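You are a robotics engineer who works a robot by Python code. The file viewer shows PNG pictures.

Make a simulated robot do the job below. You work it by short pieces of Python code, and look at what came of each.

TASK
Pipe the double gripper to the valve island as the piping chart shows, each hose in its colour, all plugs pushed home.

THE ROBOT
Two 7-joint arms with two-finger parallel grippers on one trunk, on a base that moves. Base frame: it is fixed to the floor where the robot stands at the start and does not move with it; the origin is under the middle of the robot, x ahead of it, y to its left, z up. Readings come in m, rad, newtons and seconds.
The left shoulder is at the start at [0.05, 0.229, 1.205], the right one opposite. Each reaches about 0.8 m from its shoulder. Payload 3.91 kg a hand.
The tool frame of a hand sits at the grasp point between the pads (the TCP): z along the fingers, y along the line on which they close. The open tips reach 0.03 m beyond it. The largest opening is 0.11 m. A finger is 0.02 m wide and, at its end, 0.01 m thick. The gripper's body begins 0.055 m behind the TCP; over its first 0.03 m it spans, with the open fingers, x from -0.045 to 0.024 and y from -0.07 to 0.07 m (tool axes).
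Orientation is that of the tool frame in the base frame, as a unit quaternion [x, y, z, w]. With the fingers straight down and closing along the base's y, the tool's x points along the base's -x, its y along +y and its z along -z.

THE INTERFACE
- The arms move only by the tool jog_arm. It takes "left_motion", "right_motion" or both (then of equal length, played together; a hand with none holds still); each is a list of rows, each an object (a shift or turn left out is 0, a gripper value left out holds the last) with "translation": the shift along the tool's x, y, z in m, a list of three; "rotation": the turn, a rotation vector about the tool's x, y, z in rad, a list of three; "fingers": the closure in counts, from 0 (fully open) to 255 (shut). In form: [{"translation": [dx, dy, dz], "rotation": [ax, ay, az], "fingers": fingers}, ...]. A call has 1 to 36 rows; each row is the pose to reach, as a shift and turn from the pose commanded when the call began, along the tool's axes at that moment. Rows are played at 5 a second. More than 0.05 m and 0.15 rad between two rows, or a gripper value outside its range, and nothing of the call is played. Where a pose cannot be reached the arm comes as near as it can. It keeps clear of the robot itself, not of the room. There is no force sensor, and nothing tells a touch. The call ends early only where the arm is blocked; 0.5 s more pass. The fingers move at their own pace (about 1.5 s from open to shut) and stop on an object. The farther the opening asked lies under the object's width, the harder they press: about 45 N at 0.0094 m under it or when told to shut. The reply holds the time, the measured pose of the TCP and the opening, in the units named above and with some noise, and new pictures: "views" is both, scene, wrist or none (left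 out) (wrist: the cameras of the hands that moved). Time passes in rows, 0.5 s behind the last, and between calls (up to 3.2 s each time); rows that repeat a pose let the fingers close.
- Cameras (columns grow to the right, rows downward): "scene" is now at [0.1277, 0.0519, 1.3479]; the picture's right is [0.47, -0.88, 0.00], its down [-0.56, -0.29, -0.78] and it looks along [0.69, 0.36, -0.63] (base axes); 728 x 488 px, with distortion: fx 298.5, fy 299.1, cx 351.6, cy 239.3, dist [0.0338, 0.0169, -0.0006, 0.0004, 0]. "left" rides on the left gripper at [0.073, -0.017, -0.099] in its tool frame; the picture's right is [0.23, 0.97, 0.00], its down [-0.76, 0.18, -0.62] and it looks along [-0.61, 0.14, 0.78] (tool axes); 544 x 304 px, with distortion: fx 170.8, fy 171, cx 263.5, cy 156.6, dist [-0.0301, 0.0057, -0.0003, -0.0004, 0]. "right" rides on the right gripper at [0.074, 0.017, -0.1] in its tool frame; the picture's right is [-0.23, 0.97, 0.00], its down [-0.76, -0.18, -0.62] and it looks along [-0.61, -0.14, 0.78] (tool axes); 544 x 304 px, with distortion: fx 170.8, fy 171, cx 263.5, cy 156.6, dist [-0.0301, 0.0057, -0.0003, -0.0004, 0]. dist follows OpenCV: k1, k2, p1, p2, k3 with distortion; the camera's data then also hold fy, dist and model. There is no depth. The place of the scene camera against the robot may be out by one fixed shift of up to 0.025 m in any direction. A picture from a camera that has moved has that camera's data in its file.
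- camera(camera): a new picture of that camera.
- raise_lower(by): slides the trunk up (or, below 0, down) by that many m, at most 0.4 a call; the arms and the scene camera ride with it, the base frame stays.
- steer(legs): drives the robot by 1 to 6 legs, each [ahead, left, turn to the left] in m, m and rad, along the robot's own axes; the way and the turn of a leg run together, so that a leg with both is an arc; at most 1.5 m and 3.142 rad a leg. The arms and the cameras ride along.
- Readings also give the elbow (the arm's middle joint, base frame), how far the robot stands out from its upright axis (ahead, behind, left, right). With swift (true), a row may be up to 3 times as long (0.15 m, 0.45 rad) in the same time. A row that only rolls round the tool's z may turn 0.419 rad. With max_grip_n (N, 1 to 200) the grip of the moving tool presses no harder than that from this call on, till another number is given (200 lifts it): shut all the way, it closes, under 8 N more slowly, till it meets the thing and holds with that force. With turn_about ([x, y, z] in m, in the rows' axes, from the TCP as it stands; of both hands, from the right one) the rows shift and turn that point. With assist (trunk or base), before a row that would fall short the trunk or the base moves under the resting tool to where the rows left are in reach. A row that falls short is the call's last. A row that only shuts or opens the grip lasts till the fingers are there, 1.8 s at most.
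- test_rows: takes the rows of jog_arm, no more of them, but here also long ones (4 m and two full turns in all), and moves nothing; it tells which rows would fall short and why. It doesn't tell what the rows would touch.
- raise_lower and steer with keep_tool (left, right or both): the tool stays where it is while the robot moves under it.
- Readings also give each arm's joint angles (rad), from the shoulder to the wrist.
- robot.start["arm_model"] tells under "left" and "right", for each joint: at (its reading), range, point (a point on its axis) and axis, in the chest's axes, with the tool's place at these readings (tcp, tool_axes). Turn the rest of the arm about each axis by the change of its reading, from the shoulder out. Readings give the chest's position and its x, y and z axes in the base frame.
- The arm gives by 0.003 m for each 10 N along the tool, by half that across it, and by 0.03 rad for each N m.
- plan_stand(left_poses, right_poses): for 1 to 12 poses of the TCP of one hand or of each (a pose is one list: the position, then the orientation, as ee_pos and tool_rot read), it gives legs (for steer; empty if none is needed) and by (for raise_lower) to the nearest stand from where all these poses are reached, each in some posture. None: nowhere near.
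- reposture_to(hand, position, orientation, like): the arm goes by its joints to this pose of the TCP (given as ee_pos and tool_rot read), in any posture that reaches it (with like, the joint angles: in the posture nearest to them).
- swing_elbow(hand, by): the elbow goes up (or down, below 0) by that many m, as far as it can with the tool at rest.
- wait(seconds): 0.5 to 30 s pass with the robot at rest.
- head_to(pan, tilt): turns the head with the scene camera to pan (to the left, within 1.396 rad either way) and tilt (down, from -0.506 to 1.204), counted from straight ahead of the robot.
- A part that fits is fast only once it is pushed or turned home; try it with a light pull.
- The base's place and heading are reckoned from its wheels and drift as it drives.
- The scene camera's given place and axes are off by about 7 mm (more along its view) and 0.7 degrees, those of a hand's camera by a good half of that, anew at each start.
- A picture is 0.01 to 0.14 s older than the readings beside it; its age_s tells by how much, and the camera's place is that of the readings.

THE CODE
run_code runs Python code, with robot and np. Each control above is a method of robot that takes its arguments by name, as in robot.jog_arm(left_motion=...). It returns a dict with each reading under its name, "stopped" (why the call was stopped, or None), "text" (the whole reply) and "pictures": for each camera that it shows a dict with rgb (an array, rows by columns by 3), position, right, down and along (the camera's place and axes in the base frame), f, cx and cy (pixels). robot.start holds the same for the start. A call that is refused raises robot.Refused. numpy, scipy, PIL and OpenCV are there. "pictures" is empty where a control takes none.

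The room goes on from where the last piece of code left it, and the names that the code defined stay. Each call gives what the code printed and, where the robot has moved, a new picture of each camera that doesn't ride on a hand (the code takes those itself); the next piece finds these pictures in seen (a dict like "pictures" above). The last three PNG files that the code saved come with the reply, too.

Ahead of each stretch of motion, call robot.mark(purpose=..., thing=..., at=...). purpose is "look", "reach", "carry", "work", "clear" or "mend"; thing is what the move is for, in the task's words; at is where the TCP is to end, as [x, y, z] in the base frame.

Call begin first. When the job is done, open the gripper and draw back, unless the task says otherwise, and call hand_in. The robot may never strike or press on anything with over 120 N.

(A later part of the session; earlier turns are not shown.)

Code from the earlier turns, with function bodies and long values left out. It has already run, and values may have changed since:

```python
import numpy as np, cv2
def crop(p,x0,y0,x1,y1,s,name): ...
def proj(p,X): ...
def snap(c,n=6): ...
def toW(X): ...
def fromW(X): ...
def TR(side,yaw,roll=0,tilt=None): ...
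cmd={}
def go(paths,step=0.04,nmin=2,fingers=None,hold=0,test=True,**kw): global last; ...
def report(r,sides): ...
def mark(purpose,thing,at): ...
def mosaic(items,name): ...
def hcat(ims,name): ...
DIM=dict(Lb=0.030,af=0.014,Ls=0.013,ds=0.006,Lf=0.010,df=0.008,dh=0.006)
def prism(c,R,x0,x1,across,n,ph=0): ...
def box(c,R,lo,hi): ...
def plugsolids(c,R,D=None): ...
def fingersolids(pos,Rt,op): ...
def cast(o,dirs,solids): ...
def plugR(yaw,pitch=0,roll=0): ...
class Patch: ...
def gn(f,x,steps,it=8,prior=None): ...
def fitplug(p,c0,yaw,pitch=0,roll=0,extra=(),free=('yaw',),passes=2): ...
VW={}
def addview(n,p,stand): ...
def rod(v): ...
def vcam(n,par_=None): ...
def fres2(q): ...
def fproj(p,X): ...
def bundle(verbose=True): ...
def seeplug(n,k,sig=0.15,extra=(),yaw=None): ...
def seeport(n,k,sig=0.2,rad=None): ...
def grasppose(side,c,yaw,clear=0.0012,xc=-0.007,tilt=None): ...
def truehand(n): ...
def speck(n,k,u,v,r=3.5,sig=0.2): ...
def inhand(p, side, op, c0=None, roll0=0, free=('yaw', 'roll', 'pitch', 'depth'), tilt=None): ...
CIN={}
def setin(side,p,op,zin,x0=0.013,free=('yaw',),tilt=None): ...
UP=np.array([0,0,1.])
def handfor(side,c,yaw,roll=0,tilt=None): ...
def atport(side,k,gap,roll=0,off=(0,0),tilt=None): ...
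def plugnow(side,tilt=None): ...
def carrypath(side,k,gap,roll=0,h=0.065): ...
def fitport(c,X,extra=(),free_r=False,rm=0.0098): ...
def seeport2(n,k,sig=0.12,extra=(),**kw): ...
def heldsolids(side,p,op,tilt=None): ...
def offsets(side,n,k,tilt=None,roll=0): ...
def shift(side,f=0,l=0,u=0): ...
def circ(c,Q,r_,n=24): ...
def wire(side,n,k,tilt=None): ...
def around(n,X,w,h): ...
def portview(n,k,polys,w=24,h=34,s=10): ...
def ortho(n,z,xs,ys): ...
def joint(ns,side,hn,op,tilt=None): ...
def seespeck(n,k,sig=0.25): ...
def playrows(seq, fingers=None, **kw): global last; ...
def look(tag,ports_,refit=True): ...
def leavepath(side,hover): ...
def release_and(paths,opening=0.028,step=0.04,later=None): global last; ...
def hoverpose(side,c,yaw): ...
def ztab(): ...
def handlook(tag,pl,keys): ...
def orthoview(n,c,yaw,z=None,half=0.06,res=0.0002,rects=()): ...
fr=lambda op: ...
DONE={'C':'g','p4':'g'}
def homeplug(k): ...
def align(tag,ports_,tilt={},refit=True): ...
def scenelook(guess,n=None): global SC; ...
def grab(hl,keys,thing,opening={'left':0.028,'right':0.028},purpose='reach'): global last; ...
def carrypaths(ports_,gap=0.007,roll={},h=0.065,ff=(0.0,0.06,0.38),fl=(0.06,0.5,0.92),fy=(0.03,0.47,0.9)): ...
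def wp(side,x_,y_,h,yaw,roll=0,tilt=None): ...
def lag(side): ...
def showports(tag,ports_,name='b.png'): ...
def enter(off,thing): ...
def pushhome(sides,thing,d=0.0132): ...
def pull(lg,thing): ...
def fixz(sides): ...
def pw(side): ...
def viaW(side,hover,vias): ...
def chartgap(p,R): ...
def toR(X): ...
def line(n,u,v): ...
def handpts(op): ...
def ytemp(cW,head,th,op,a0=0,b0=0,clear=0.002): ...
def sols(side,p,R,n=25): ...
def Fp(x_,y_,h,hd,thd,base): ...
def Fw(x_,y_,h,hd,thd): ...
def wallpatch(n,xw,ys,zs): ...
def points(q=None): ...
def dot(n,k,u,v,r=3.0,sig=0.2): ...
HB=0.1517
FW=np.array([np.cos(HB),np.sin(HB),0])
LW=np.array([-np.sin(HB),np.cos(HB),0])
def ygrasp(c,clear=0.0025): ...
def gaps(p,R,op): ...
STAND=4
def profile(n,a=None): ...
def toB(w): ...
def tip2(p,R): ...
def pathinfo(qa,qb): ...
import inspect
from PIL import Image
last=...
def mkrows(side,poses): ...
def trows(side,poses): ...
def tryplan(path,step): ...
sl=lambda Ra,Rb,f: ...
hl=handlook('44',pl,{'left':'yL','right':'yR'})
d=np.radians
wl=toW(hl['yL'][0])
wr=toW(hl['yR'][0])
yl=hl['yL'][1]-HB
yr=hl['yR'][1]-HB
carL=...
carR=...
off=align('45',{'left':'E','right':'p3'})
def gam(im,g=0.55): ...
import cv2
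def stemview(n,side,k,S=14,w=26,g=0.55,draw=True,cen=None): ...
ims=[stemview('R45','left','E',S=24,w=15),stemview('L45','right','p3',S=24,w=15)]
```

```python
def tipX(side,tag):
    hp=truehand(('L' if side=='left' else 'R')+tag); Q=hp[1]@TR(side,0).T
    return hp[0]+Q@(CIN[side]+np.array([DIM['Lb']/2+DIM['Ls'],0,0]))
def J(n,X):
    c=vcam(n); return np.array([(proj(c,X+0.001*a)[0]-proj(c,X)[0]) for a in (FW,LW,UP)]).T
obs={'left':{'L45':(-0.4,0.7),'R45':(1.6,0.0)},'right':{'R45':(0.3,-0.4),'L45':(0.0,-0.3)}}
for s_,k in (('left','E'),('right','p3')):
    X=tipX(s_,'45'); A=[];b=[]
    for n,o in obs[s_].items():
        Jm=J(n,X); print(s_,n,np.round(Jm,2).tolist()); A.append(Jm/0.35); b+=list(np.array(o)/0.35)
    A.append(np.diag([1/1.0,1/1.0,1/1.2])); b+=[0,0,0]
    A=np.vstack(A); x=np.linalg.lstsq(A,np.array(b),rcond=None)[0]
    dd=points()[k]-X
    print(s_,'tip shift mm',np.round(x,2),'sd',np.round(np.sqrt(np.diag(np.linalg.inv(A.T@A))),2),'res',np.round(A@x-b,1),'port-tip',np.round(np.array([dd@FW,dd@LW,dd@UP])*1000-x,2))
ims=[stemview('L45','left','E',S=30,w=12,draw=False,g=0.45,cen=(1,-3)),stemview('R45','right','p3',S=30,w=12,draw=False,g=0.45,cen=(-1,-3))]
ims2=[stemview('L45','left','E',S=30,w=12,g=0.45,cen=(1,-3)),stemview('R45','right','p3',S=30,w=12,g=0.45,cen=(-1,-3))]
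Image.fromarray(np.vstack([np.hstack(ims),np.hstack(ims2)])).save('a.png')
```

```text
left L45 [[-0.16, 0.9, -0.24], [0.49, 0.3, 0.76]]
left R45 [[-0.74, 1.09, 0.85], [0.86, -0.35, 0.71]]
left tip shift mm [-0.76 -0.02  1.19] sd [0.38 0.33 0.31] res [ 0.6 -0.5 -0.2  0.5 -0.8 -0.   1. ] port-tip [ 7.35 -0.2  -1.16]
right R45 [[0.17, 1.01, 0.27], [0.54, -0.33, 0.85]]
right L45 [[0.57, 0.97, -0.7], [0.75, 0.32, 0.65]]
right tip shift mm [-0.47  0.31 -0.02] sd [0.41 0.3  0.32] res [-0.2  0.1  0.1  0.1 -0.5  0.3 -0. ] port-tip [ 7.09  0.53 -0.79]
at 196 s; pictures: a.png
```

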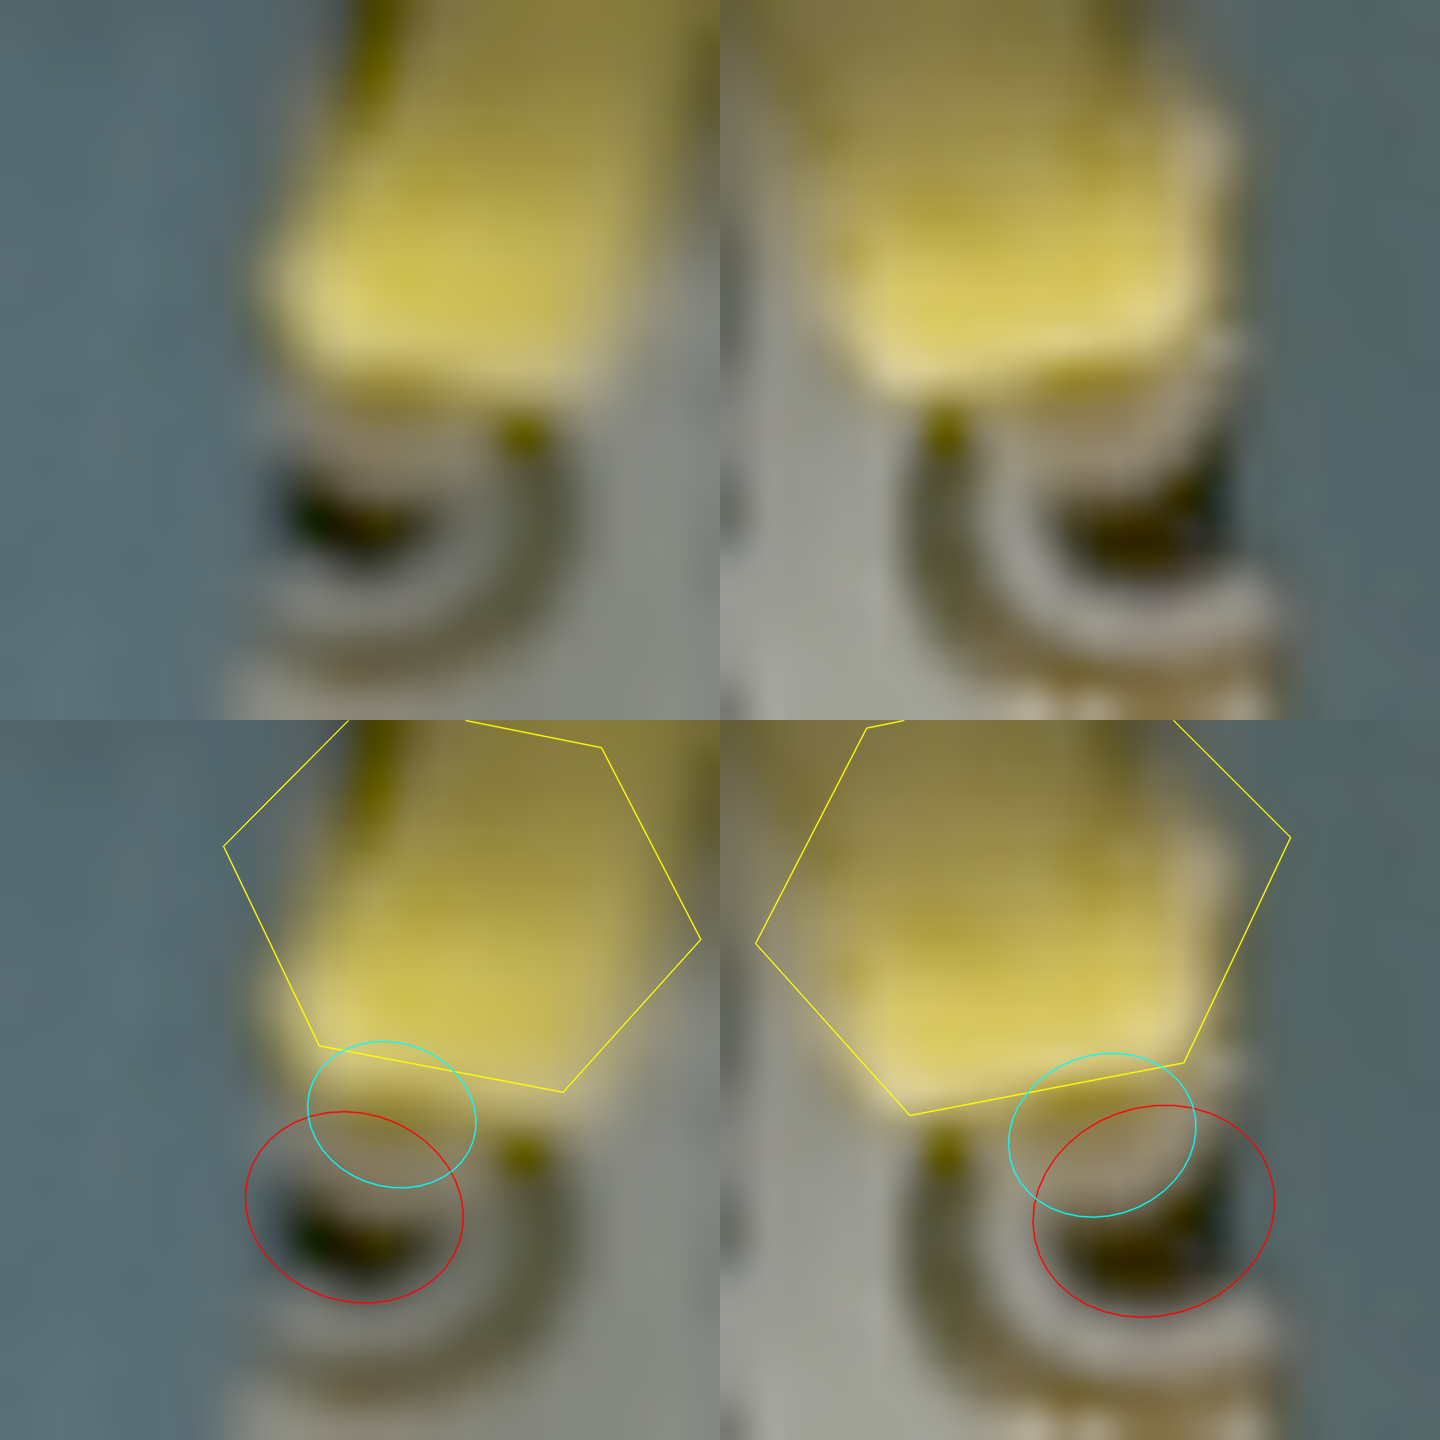

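```python
off={'left':np.array([0.0072,0.0,-0.0010]),'right':np.array([0.0070,0.0004,-0.0006])}
lg=enter(off,'yellow hose plugs')
print(lg)
for s_,n in (('left','L46'),('right','R46')): addview(n,snap(s_),STAND)
ims=[stemview('L46','left','E',cen=(3,-14),draw=False),stemview('R46','right','p3',cen=(-3,-14),draw=False)]
ims2=[stemview('R46','left','E',draw=False),stemview('L46','right','p3',draw=False)]
Image.fromarray(np.vstack([np.hstack(ims),np.hstack(ims2)])).save('a.png')
```

```text
t 197.6 stopped None chest z 1.2498
  left pos [0.7063 0.6353 0.9469] err mm [-2.5  0.1  0.6] rot err [ 0.002  0.003 -0.003] open 0.0146 q [ 1.16  0.45 -1.35  1.38 -2.16  1.18 -2.18]
  right pos [0.7327 0.4693 0.9469] err mm [-1.2 -0.  -0.1] rot err [-0.002  0.006  0.002] open 0.0142 q [ 1.43  0.38 -1.77  1.35 -1.93  0.99 -2.  ]
lag {'left': np.float64(0.0027276174191860226), 'right': np.float64(0.0011981141181697475)}
{'left': np.float64(0.0027276174191860226), 'right': np.float64(0.0011981141181697475)}
at 198 s; pictures: scene, a.png
```

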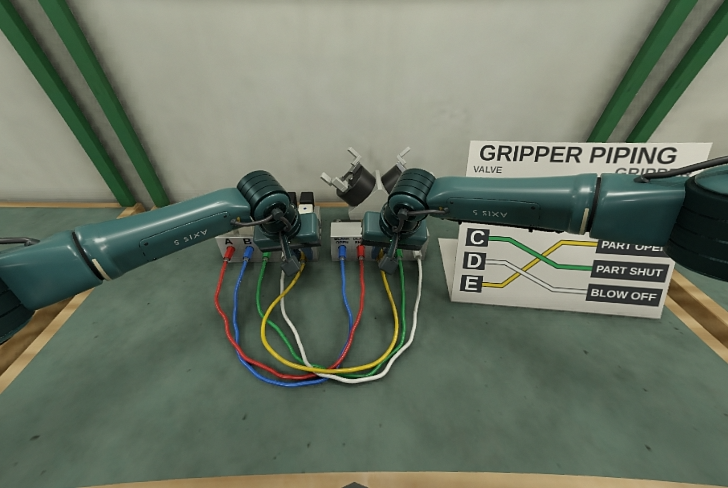

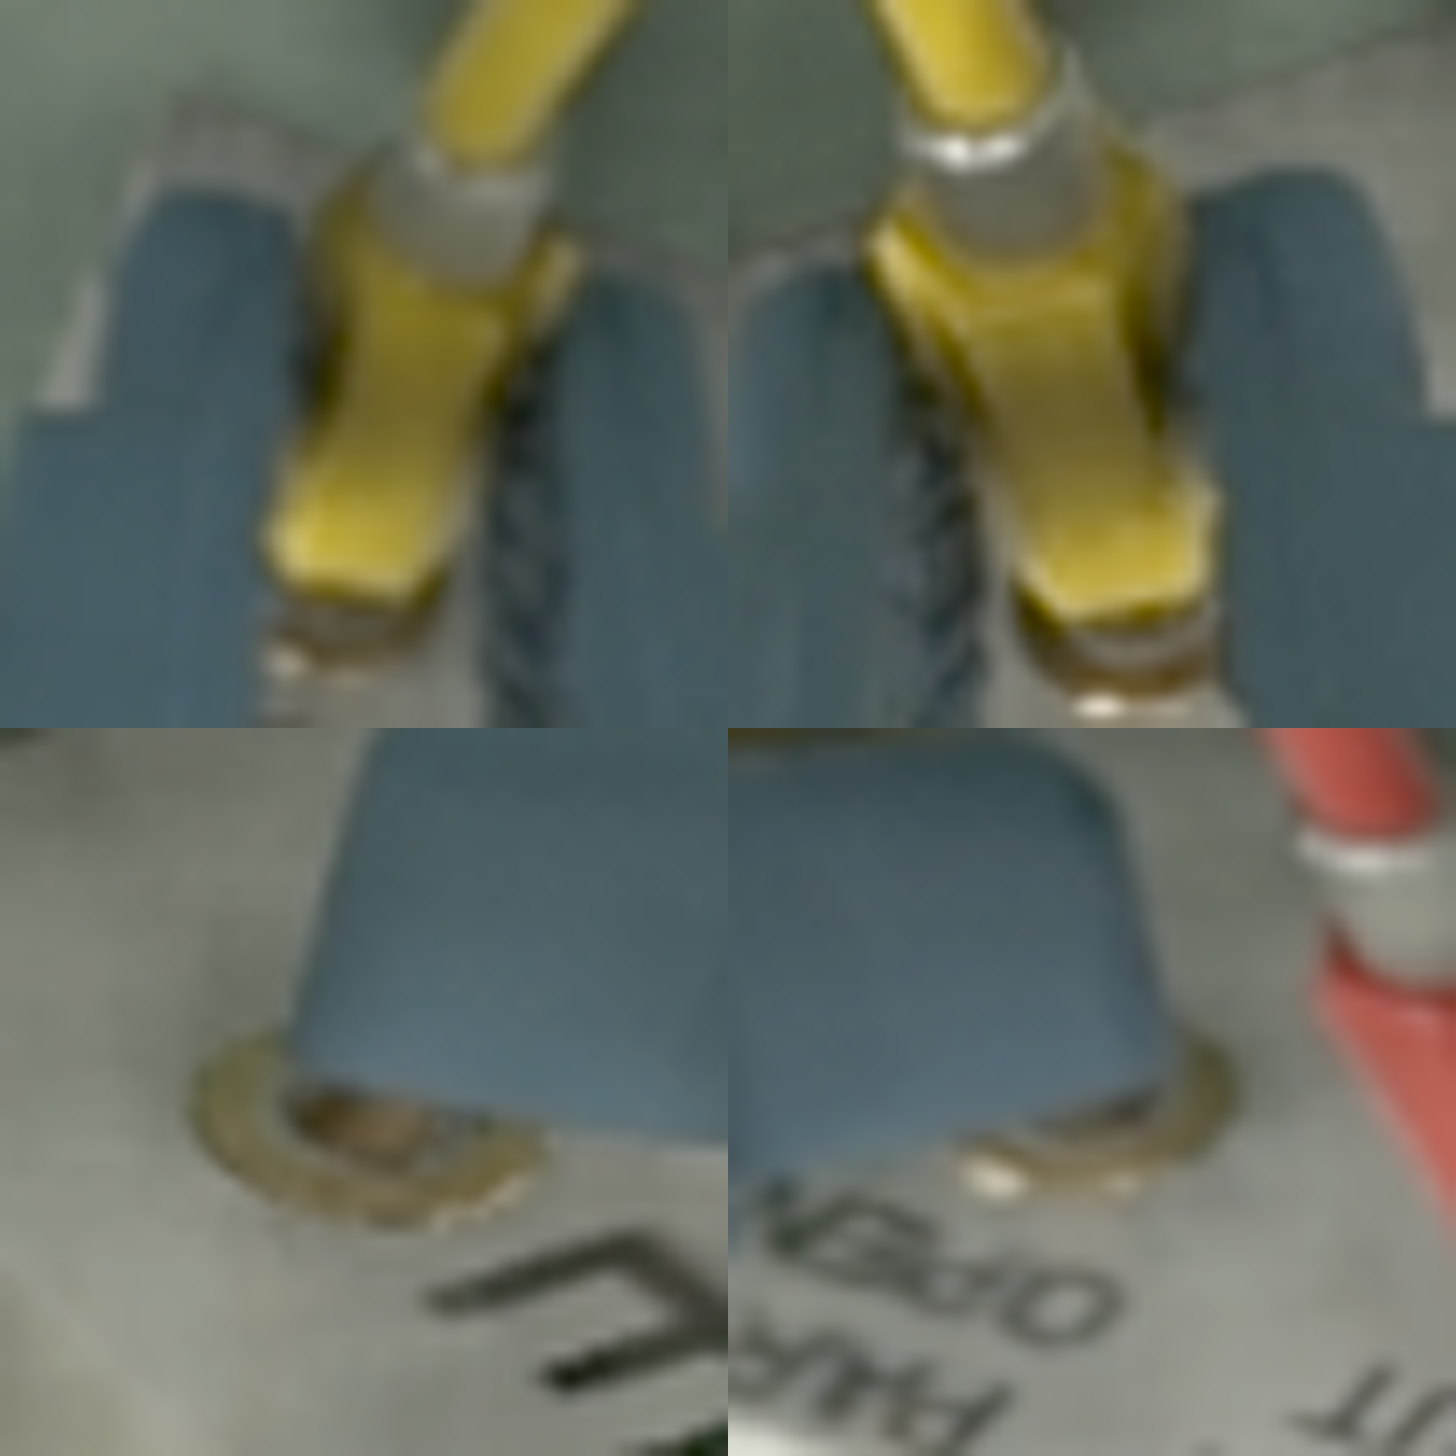

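```python
lg=pushhome(['left','right'],'yellow hose plugs',d=0.0148)
print(lg)
for s_,n in (('left','L47'),('right','R47')): addview(n,snap(s_),STAND)
for s_,n,k in (('left','L47','E'),('right','R47','p3')): offsets(s_,n,k)
ims=[stemview('L47','left','E',cen=(3,-14),draw=False),stemview('R47','right','p3',cen=(-3,-14),draw=False)]
ims2=[stemview('R47','left','E',draw=False),stemview('L47','right','p3',draw=False)]
Image.fromarray(np.vstack([np.hstack(ims),np.hstack(ims2)])).save('a.png')
```

```text
t 198.8 stopped None chest z 1.2492
  left pos [0.7157 0.6366 0.947 ] err mm [-7.8 -0.8  0.7] rot err [ 0.003  0.013 -0.001] open 0.0146 q [ 1.18  0.42 -1.35  1.3  -2.13  1.18 -2.22]
  right pos [0.7411 0.4701 0.9469] err mm [-7.4 -1.5 -0.1] rot err [-0.005  0.01   0.004] open 0.0142 q [ 1.42  0.36 -1.76  1.28 -1.9   0.98 -2.06]
lag {'left': np.float64(0.00699514428966118), 'right': np.float64(0.007228195108462754)}
{'left': np.float64(0.00699514428966118), 'right': np.float64(0.007228195108462754)}
left E port minus tip (fwd,left,up) mm [-15.3   1.4   0.9] axis [-0.003 -0.014]
right p3 port minus tip (fwd,left,up) mm [-14.2   1.3  -0.6] axis [ 0.004 -0.01 ]
at 199 s; pictures: scene, a.png
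```

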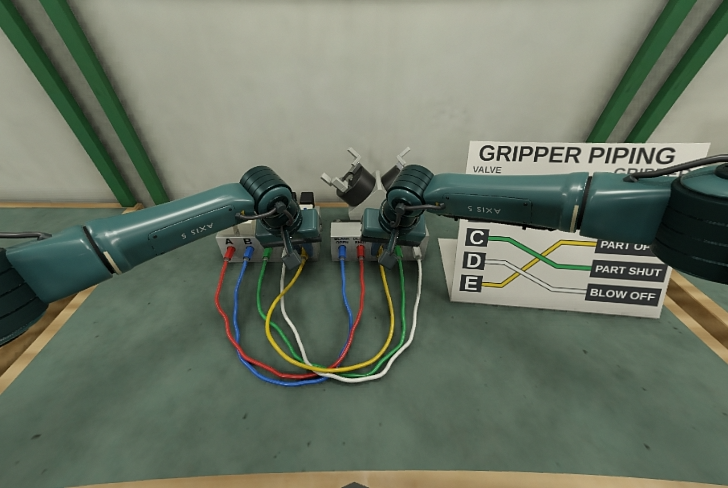

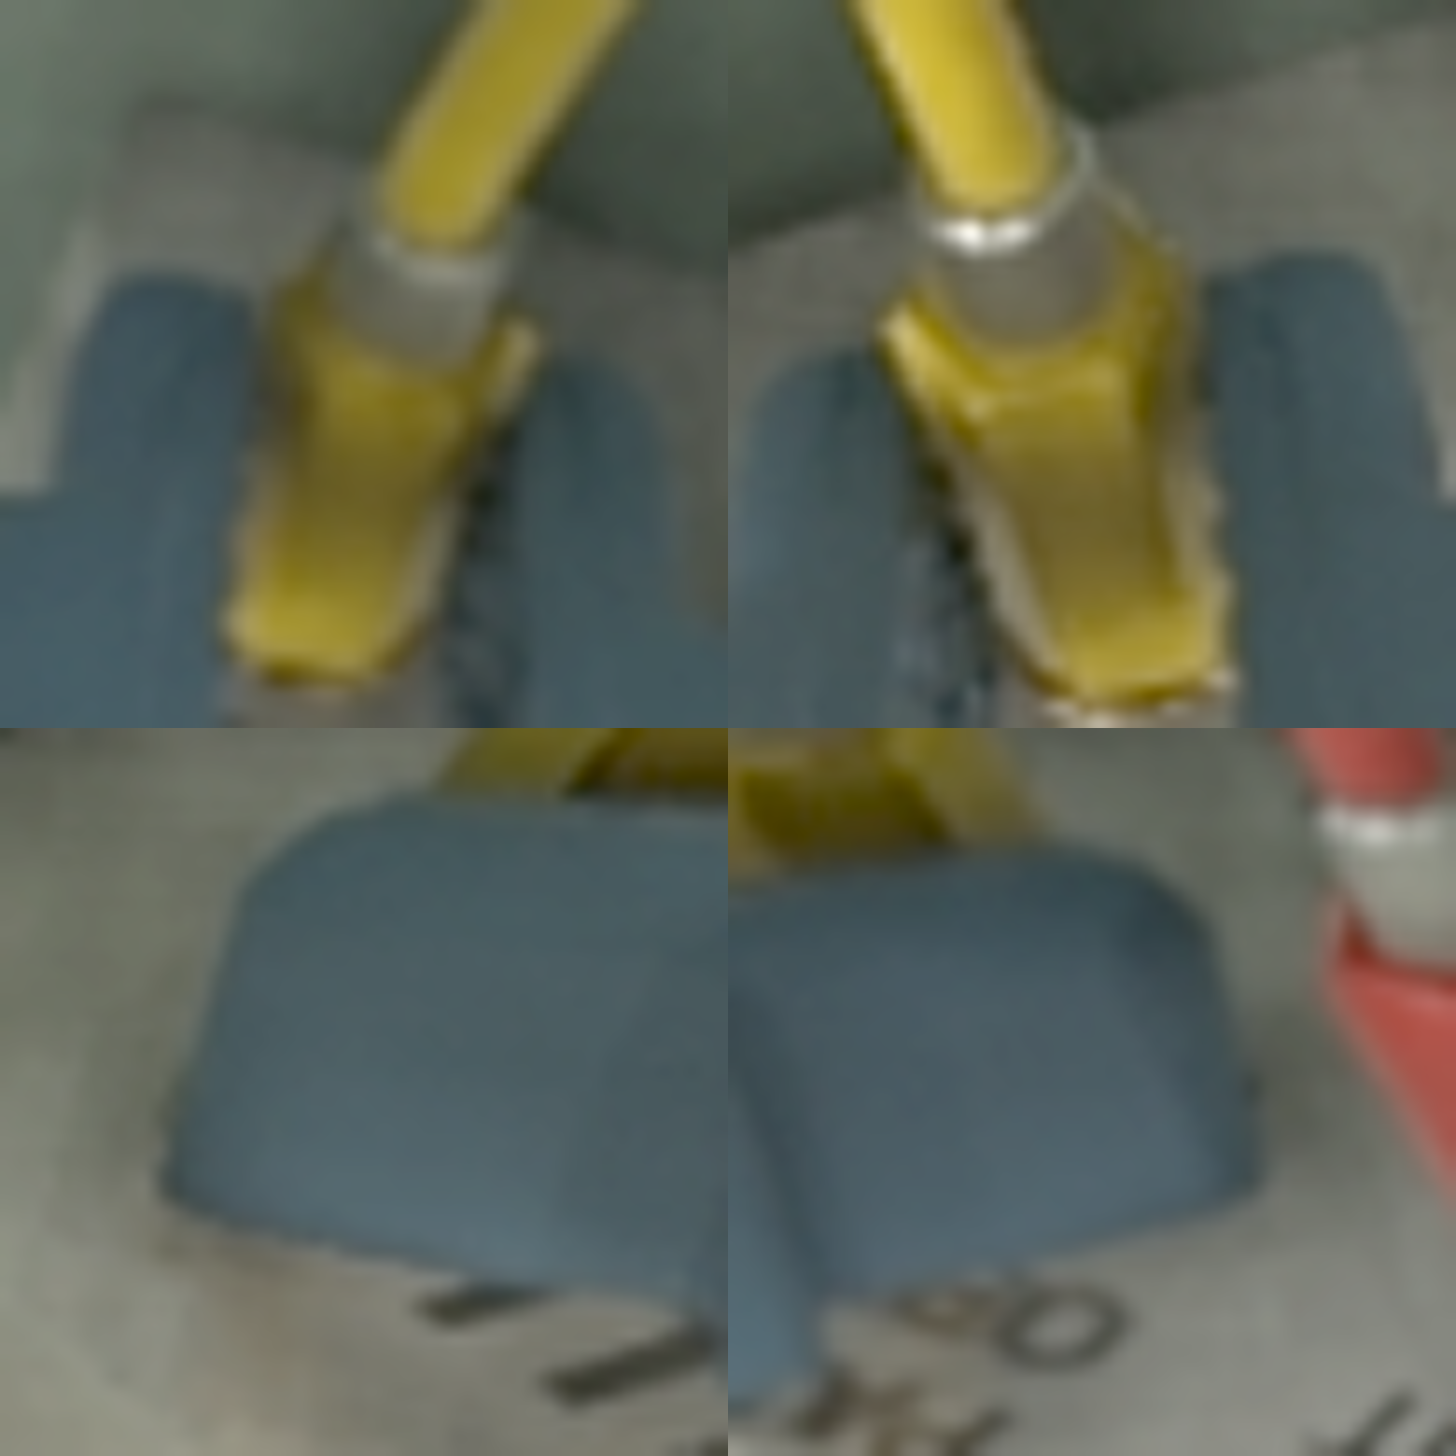

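```python
before={s_:np.array(last[s_+'_ee_pos']) for s_ in ('left','right')}
lg2=pull(lg,'yellow hose plugs')
print(lg2,{s_:round(float((np.array(last[s_+'_ee_pos'])-before[s_])@FW)*1000,1) for s_ in before})
for s_,n in (('left','L48'),('right','R48')): addview(n,snap(s_),STAND)
for s_,n,k in (('left','L48','E'),('right','R48','p3')): offsets(s_,n,k)
ims=[stemview('L47','left','E',cen=(3,-8),draw=False),stemview('R47','right','p3',cen=(-3,-8),draw=False)]
ims2=[stemview('L48','left','E',cen=(3,-8),draw=False),stemview('R48','right','p3',cen=(-3,-8),draw=False)]
Image.fromarray(np.vstack([np.hstack(ims),np.hstack(ims2)])).save('a.png')
```

```text
t 199.7 stopped None chest z 1.2485
  left pos [0.7153 0.6367 0.9466] err mm [1.  0.7 0.3] rot err [ 0.001 -0.003 -0.003] open 0.0146 q [ 1.17  0.43 -1.35  1.34 -2.15  1.17 -2.2 ]
  right pos [0.7408 0.4698 0.9465] err mm [ 1.7 -0.3 -0.5] rot err [ 0.004 -0.004  0.005] open 0.0142 q [ 1.42  0.38 -1.76  1.32 -1.93  0.97 -2.02]
lag {'left': np.float64(-0.001422375340056017), 'right': np.float64(-0.002540627296394598)}
{'left': np.float64(-0.001422375340056017), 'right': np.float64(-0.002540627296394598)} {'left': -0.4, 'right': -0.3}
left E port minus tip (fwd,left,up) mm [-14.4   1.   -1. ] axis [-0.002  0.002]
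right p3 port minus tip (fwd,left,up) mm [-15.5   1.   -1.1] axis [0.005 0.005]
at 200 s; pictures: scene, a.png
```

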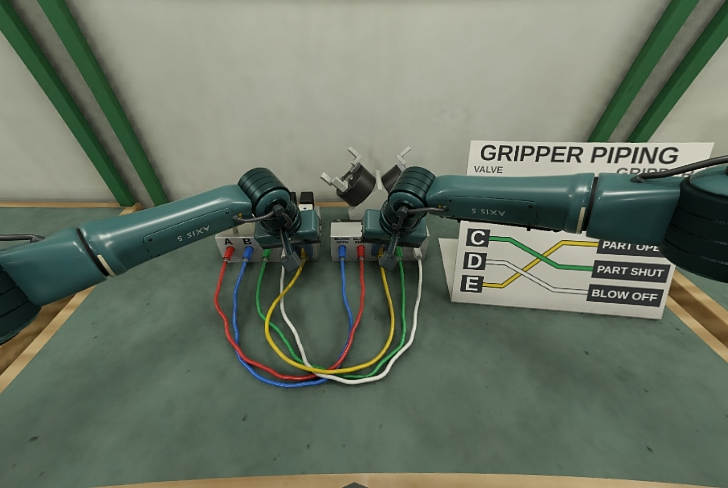

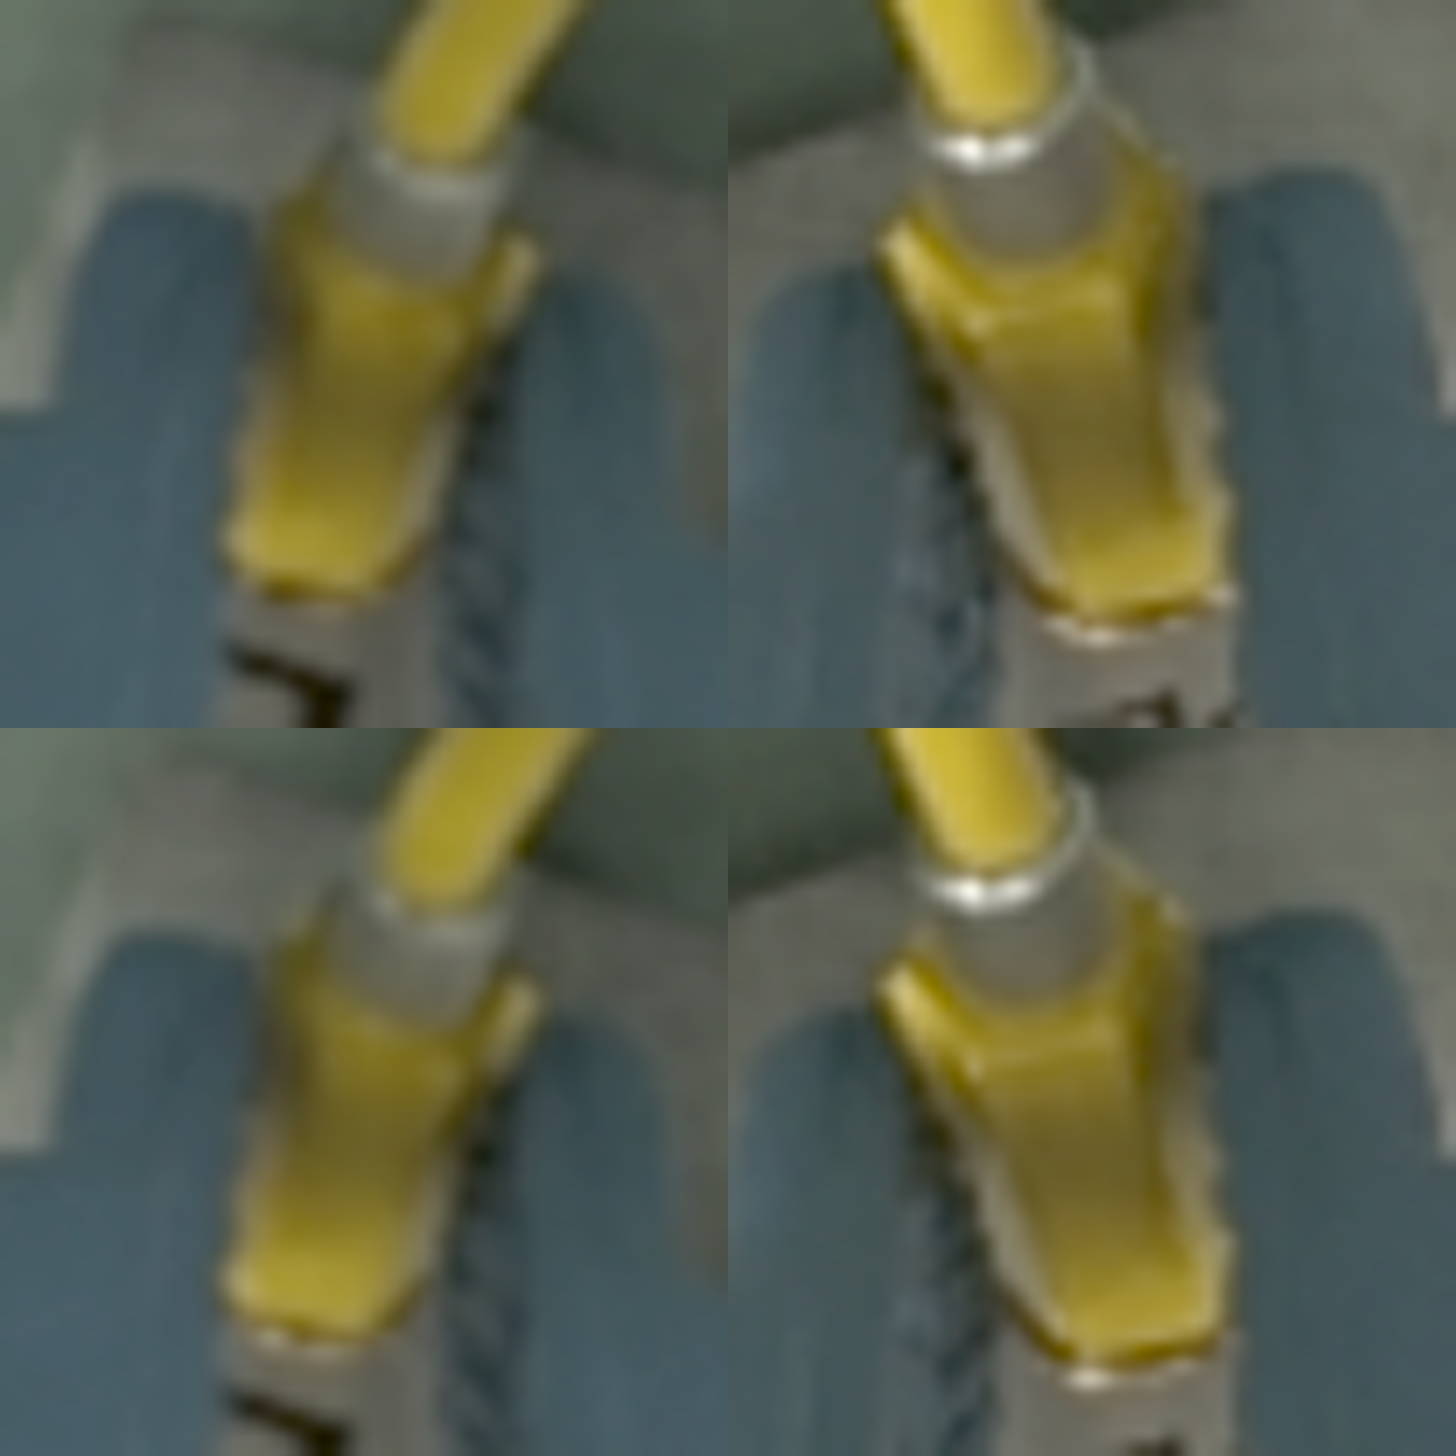

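```python
DONE['E']='y'; DONE['p3']='y'
a=gam(np.asarray(VW['L48'][0]['rgb'],float),0.75)[20:220,60:480]; b=gam(np.asarray(VW['R48'][0]['rgb'],float),0.75)[20:220,60:480]
Image.fromarray(np.vstack([a[::-1,::-1],b[::-1,::-1]])).resize((1470,1400),Image.LANCZOS).save('b.png')
paths={}
for s_,sg in (('left',1),('right',-1)):
    p0,R0=cmd[s_]
    up=-R0[:,2]
    end=fromW(np.array([0.47,0.26 if sg>0 else -0.24,1.09]))
    paths[s_]=[(p0+up*0.02+UP*0.01,R0),(p0+up*0.07+UP*0.015,R0),(end,TR(s_,HB-sg*0.25,0))]
print([round(chartgap(*c),3) for c in paths['right']])
assert min(chartgap(*c) for c in paths['right'])>0.035
mark('clear','yellow hose plugs',paths['left'][-1][0])
r=release_and(paths,opening=0.024,step=0.035,later=0.08)
pS=snap('scene'); addview('s49',pS,STAND)
Image.fromarray(pS['rgb'][170:410,190:470]).resize((1400,1200),Image.LANCZOS).save('a.png')
```

```text
[np.float64(0.051), np.float64(0.052), np.float64(0.19)]
t 203.1 stopped None chest z 1.2525
  left pos [0.489  0.7628 1.0899] err mm [-0.4 -1.6 -0.1] rot err [ 0.004 -0.003  0.003] open 0.0796 q [ 1.26  1.28 -1.18  2.33 -1.84  1.43 -2.36]
  right pos [0.5634 0.2691 1.0888] err mm [-3.2 -1.3 -1.2] rot err [-0.002 -0.002 -0.   ] open 0.0792 q [ 1.78  1.25 -1.74  2.35 -1.81  1.3  -2.24]
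at 203 s; pictures: scene, b.png, a.png
```

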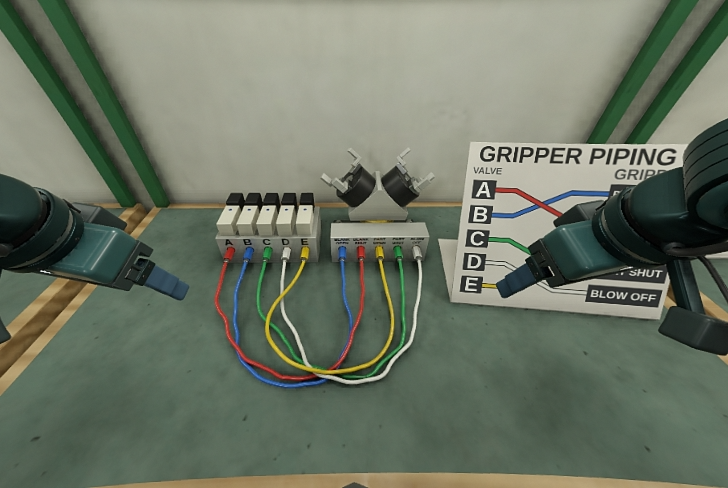

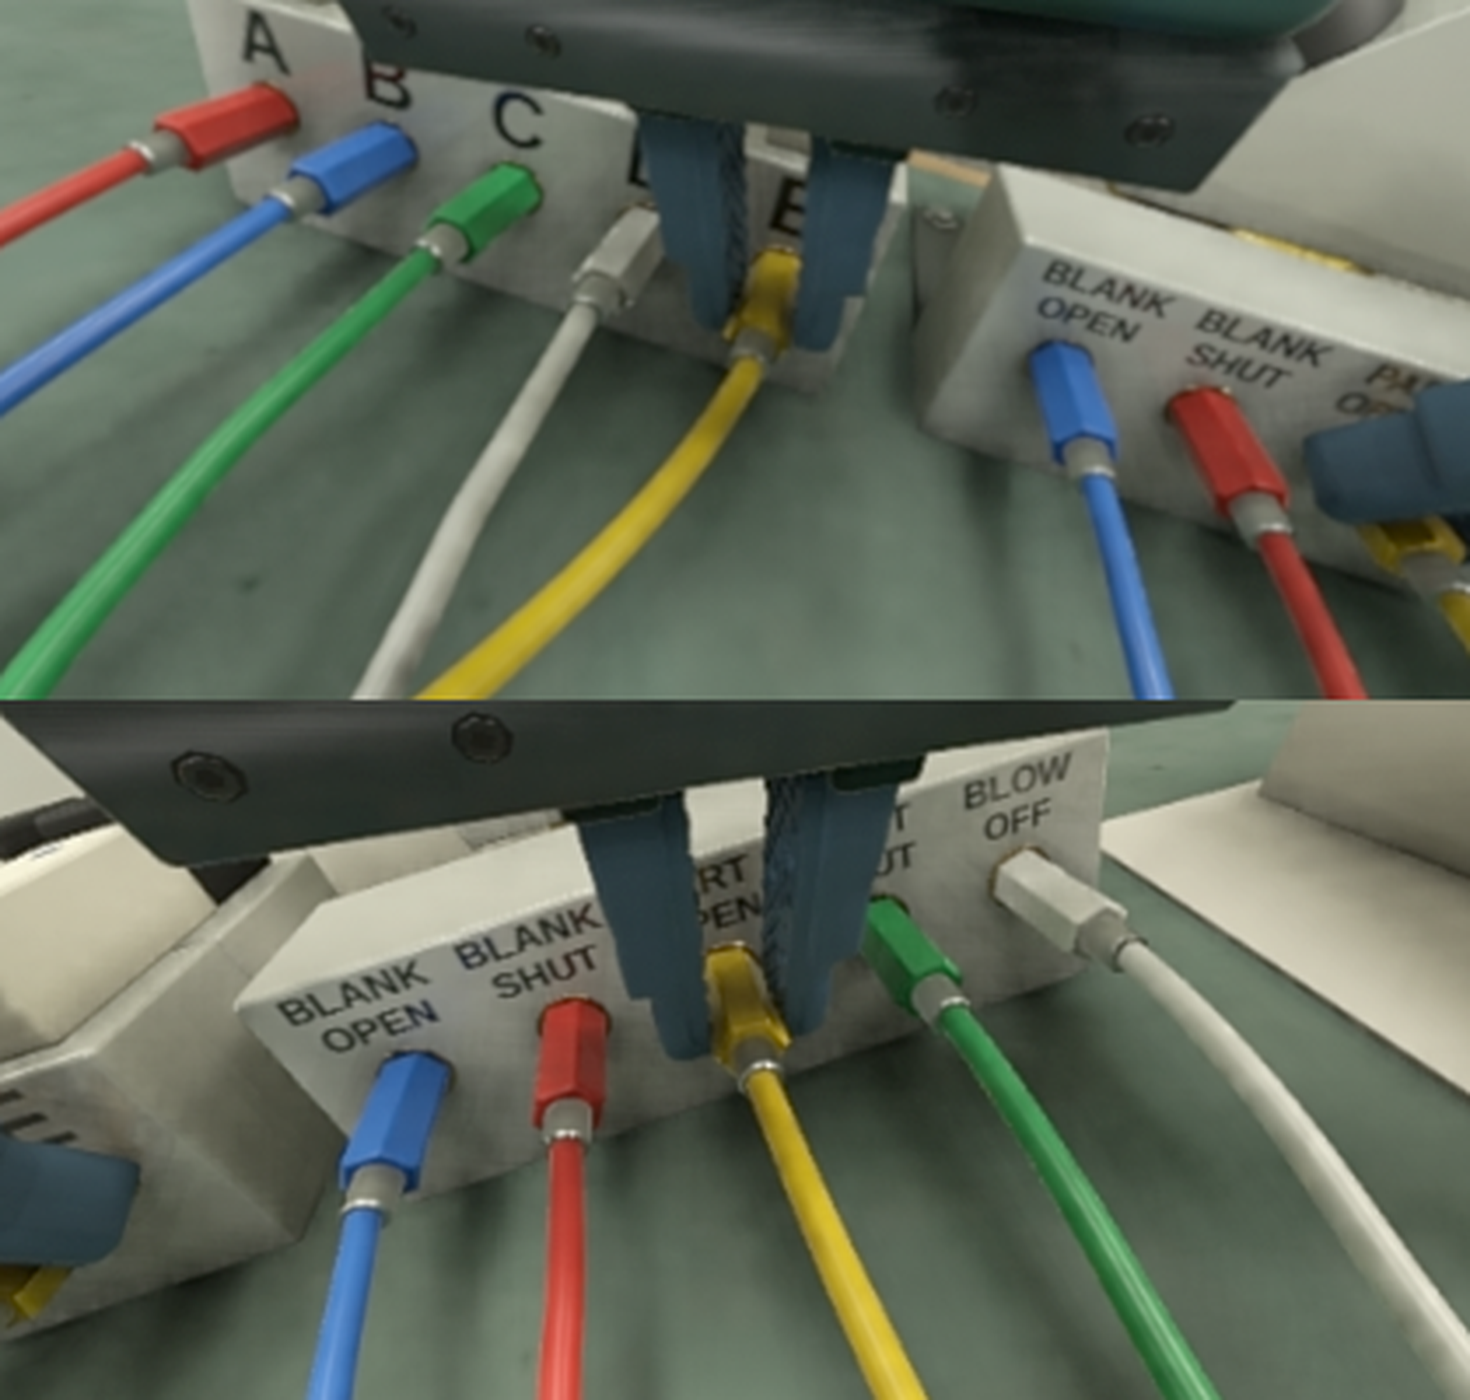

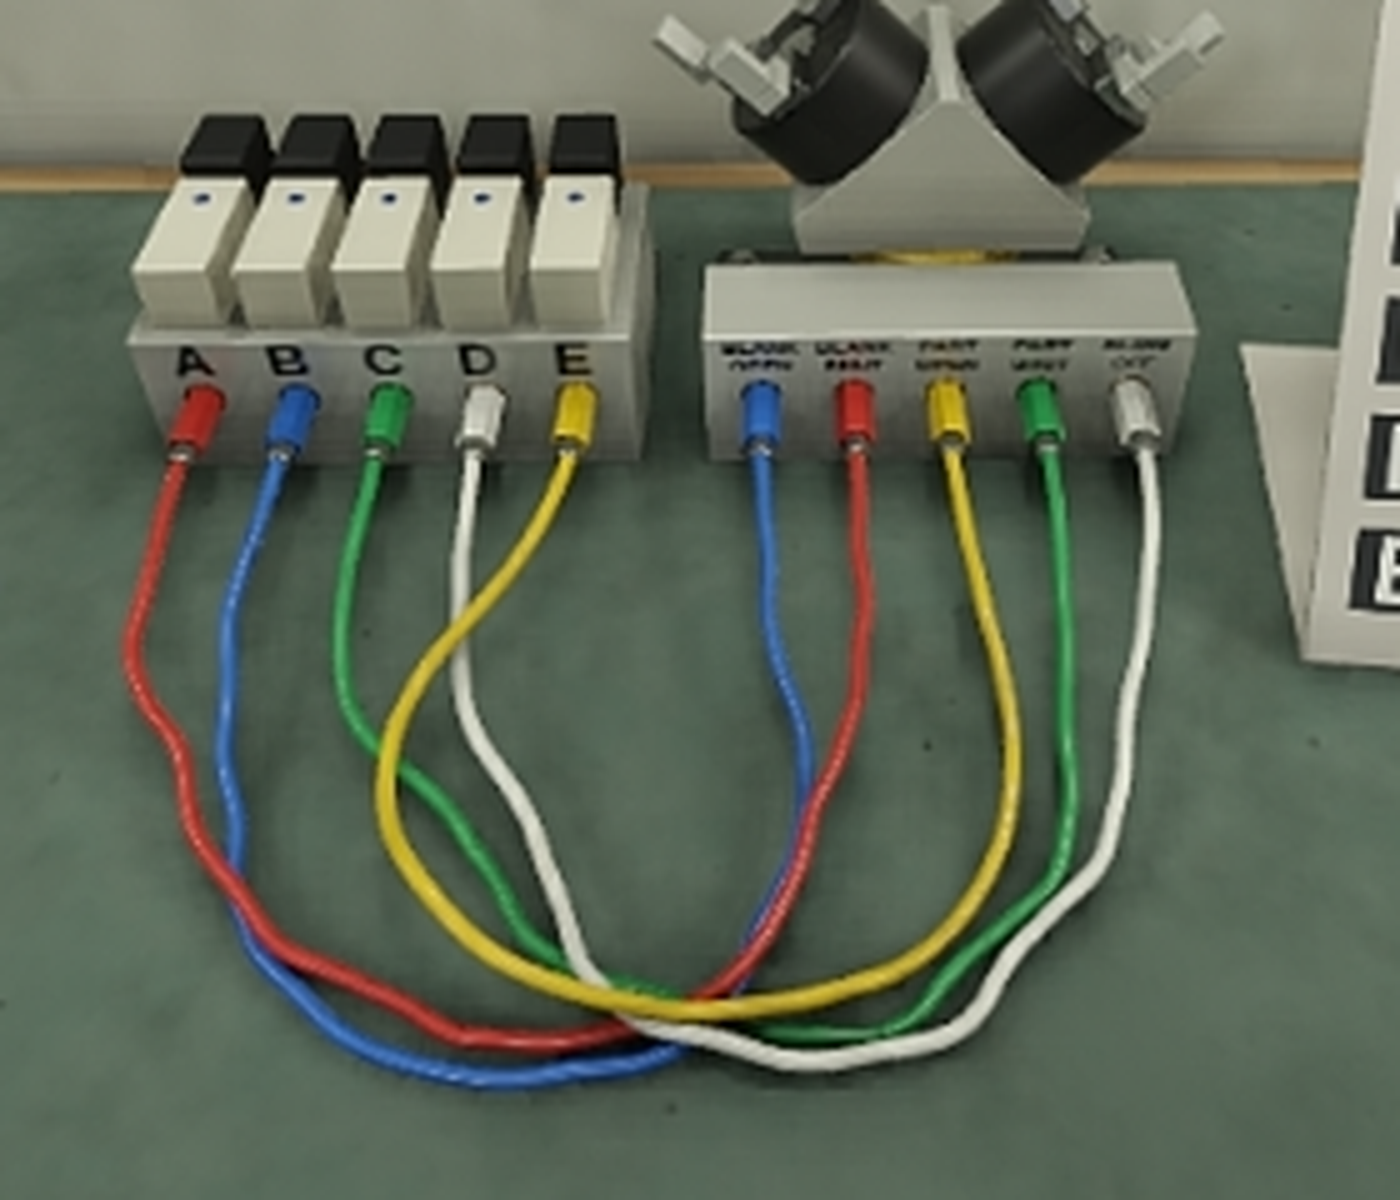

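```python
out=[]
for s_,n,ks in (('left','L50',list('ABCDE')),('right','R50',['p1','p2','p3','p4','p5'])):
    addview(n,snap(s_),STAND)
    uv=np.vstack([proj(vcam(n),points()[k]-0.015*FW) for k in ks]); c=uv.mean(0).astype(int)
    print(n,np.round(uv).tolist())
    im=np.asarray(VW[n][0]['rgb'],float)
    sub=gam(im[max(c[1]-35,0):c[1]+35,max(c[0]-75,0):c[0]+75],0.85)[::-1,::-1]
    out.append(cv2.resize(sub,(1350,630),interpolation=cv2.INTER_CUBIC))
Image.fromarray(np.vstack(out)).save('a.png')
# depth of each plug from the scene picture
cam=vcam('s49')
for k in list('ABCDE')+['p1','p2','p3','p4','p5']:
    print(k,np.round(proj(cam,points()[k]-0.029*FW)[0],1),end=' ')
Image.fromarray(np.asarray(VW['s49'][0]['rgb'],np.uint8)[232:276,215:435]).resize((1540,308),Image.LANCZOS).save('b.png')
print(last['left_opening'],last['right_opening'])
```

```text
L50 [[270.0, 138.0], [253.0, 137.0], [237.0, 136.0], [220.0, 136.0], [204.0, 135.0]]
R50 [[366.0, 134.0], [350.0, 135.0], [334.0, 135.0], [317.0, 136.0], [300.0, 137.0]]
A [226.4 259.1] B [245.8 258.9] C [265.1 258.7] D [284.3 258.5] E [303.4 258.4] p1 [341.6 258. ] p2 [360.5 257.8] p3 [379.5 257.7] p4 [398.4 257.5] p5 [417.4 257.4] 0.0796 0.0792
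at 203 s; pictures: a.png, b.png
```

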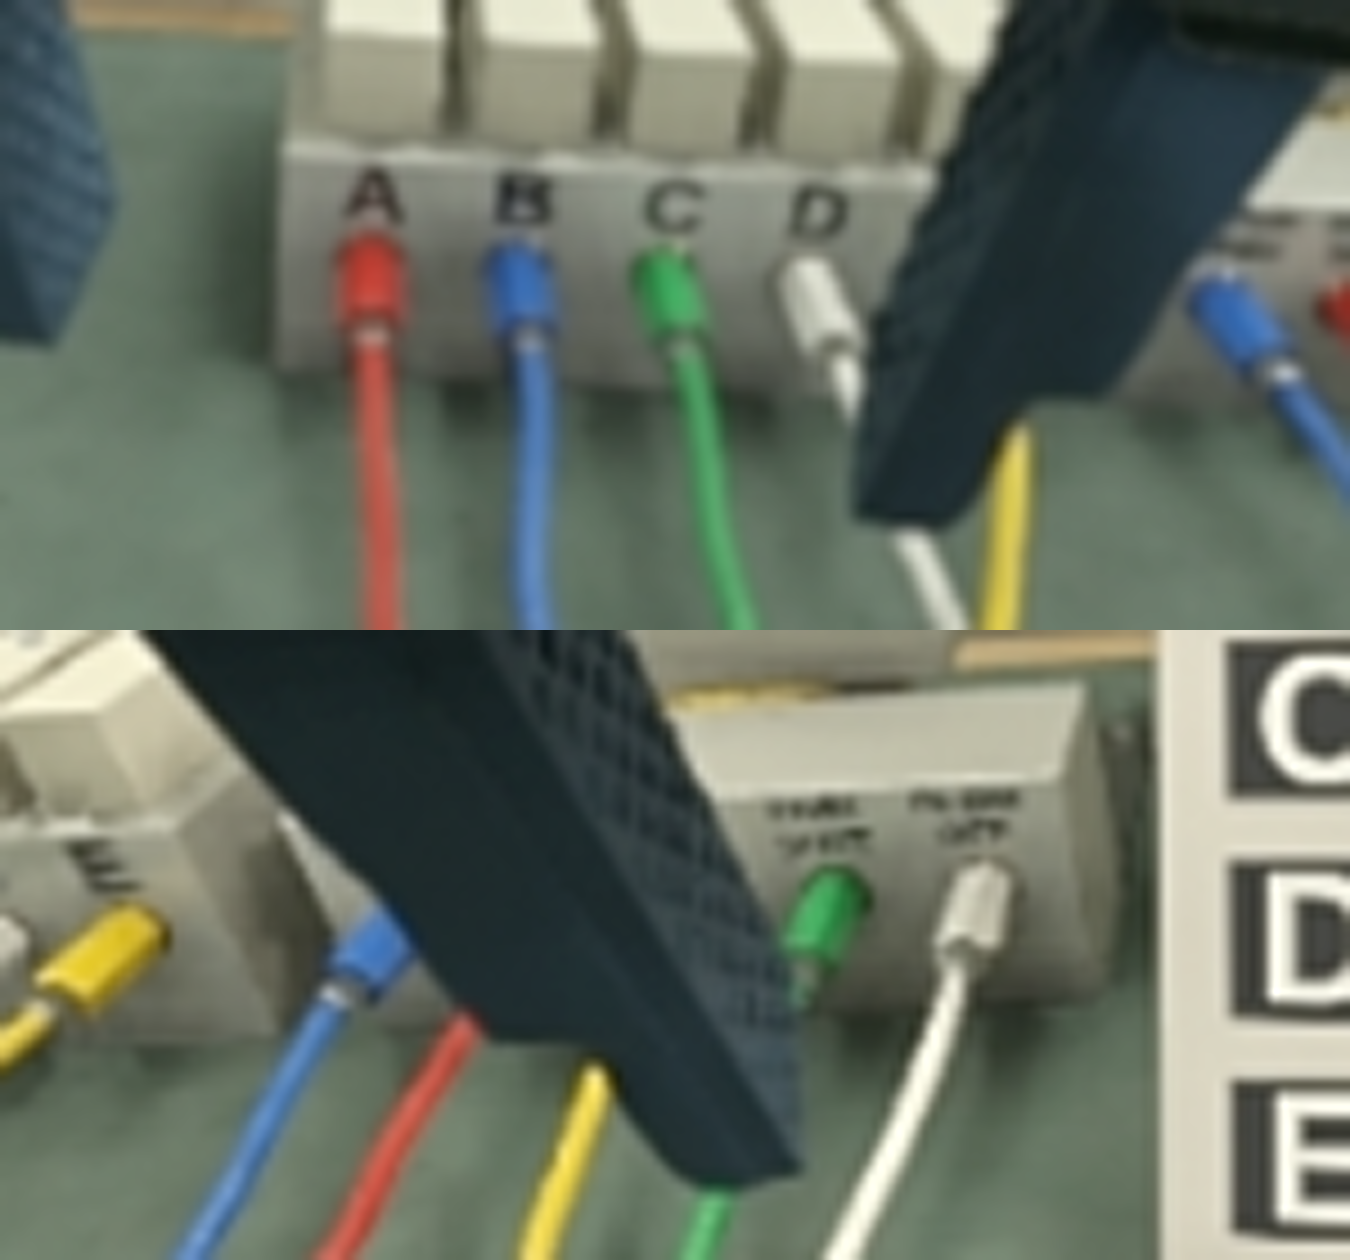

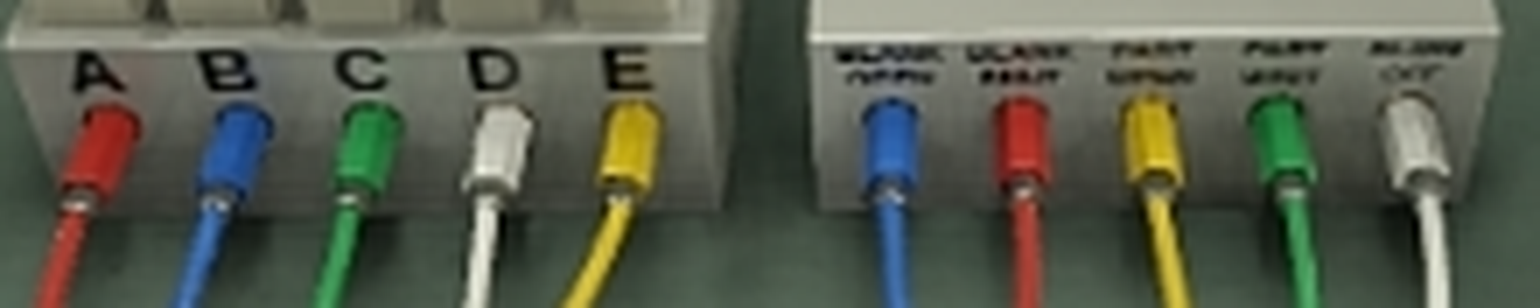

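Request:
hand_in()

```text
Handed in.
```

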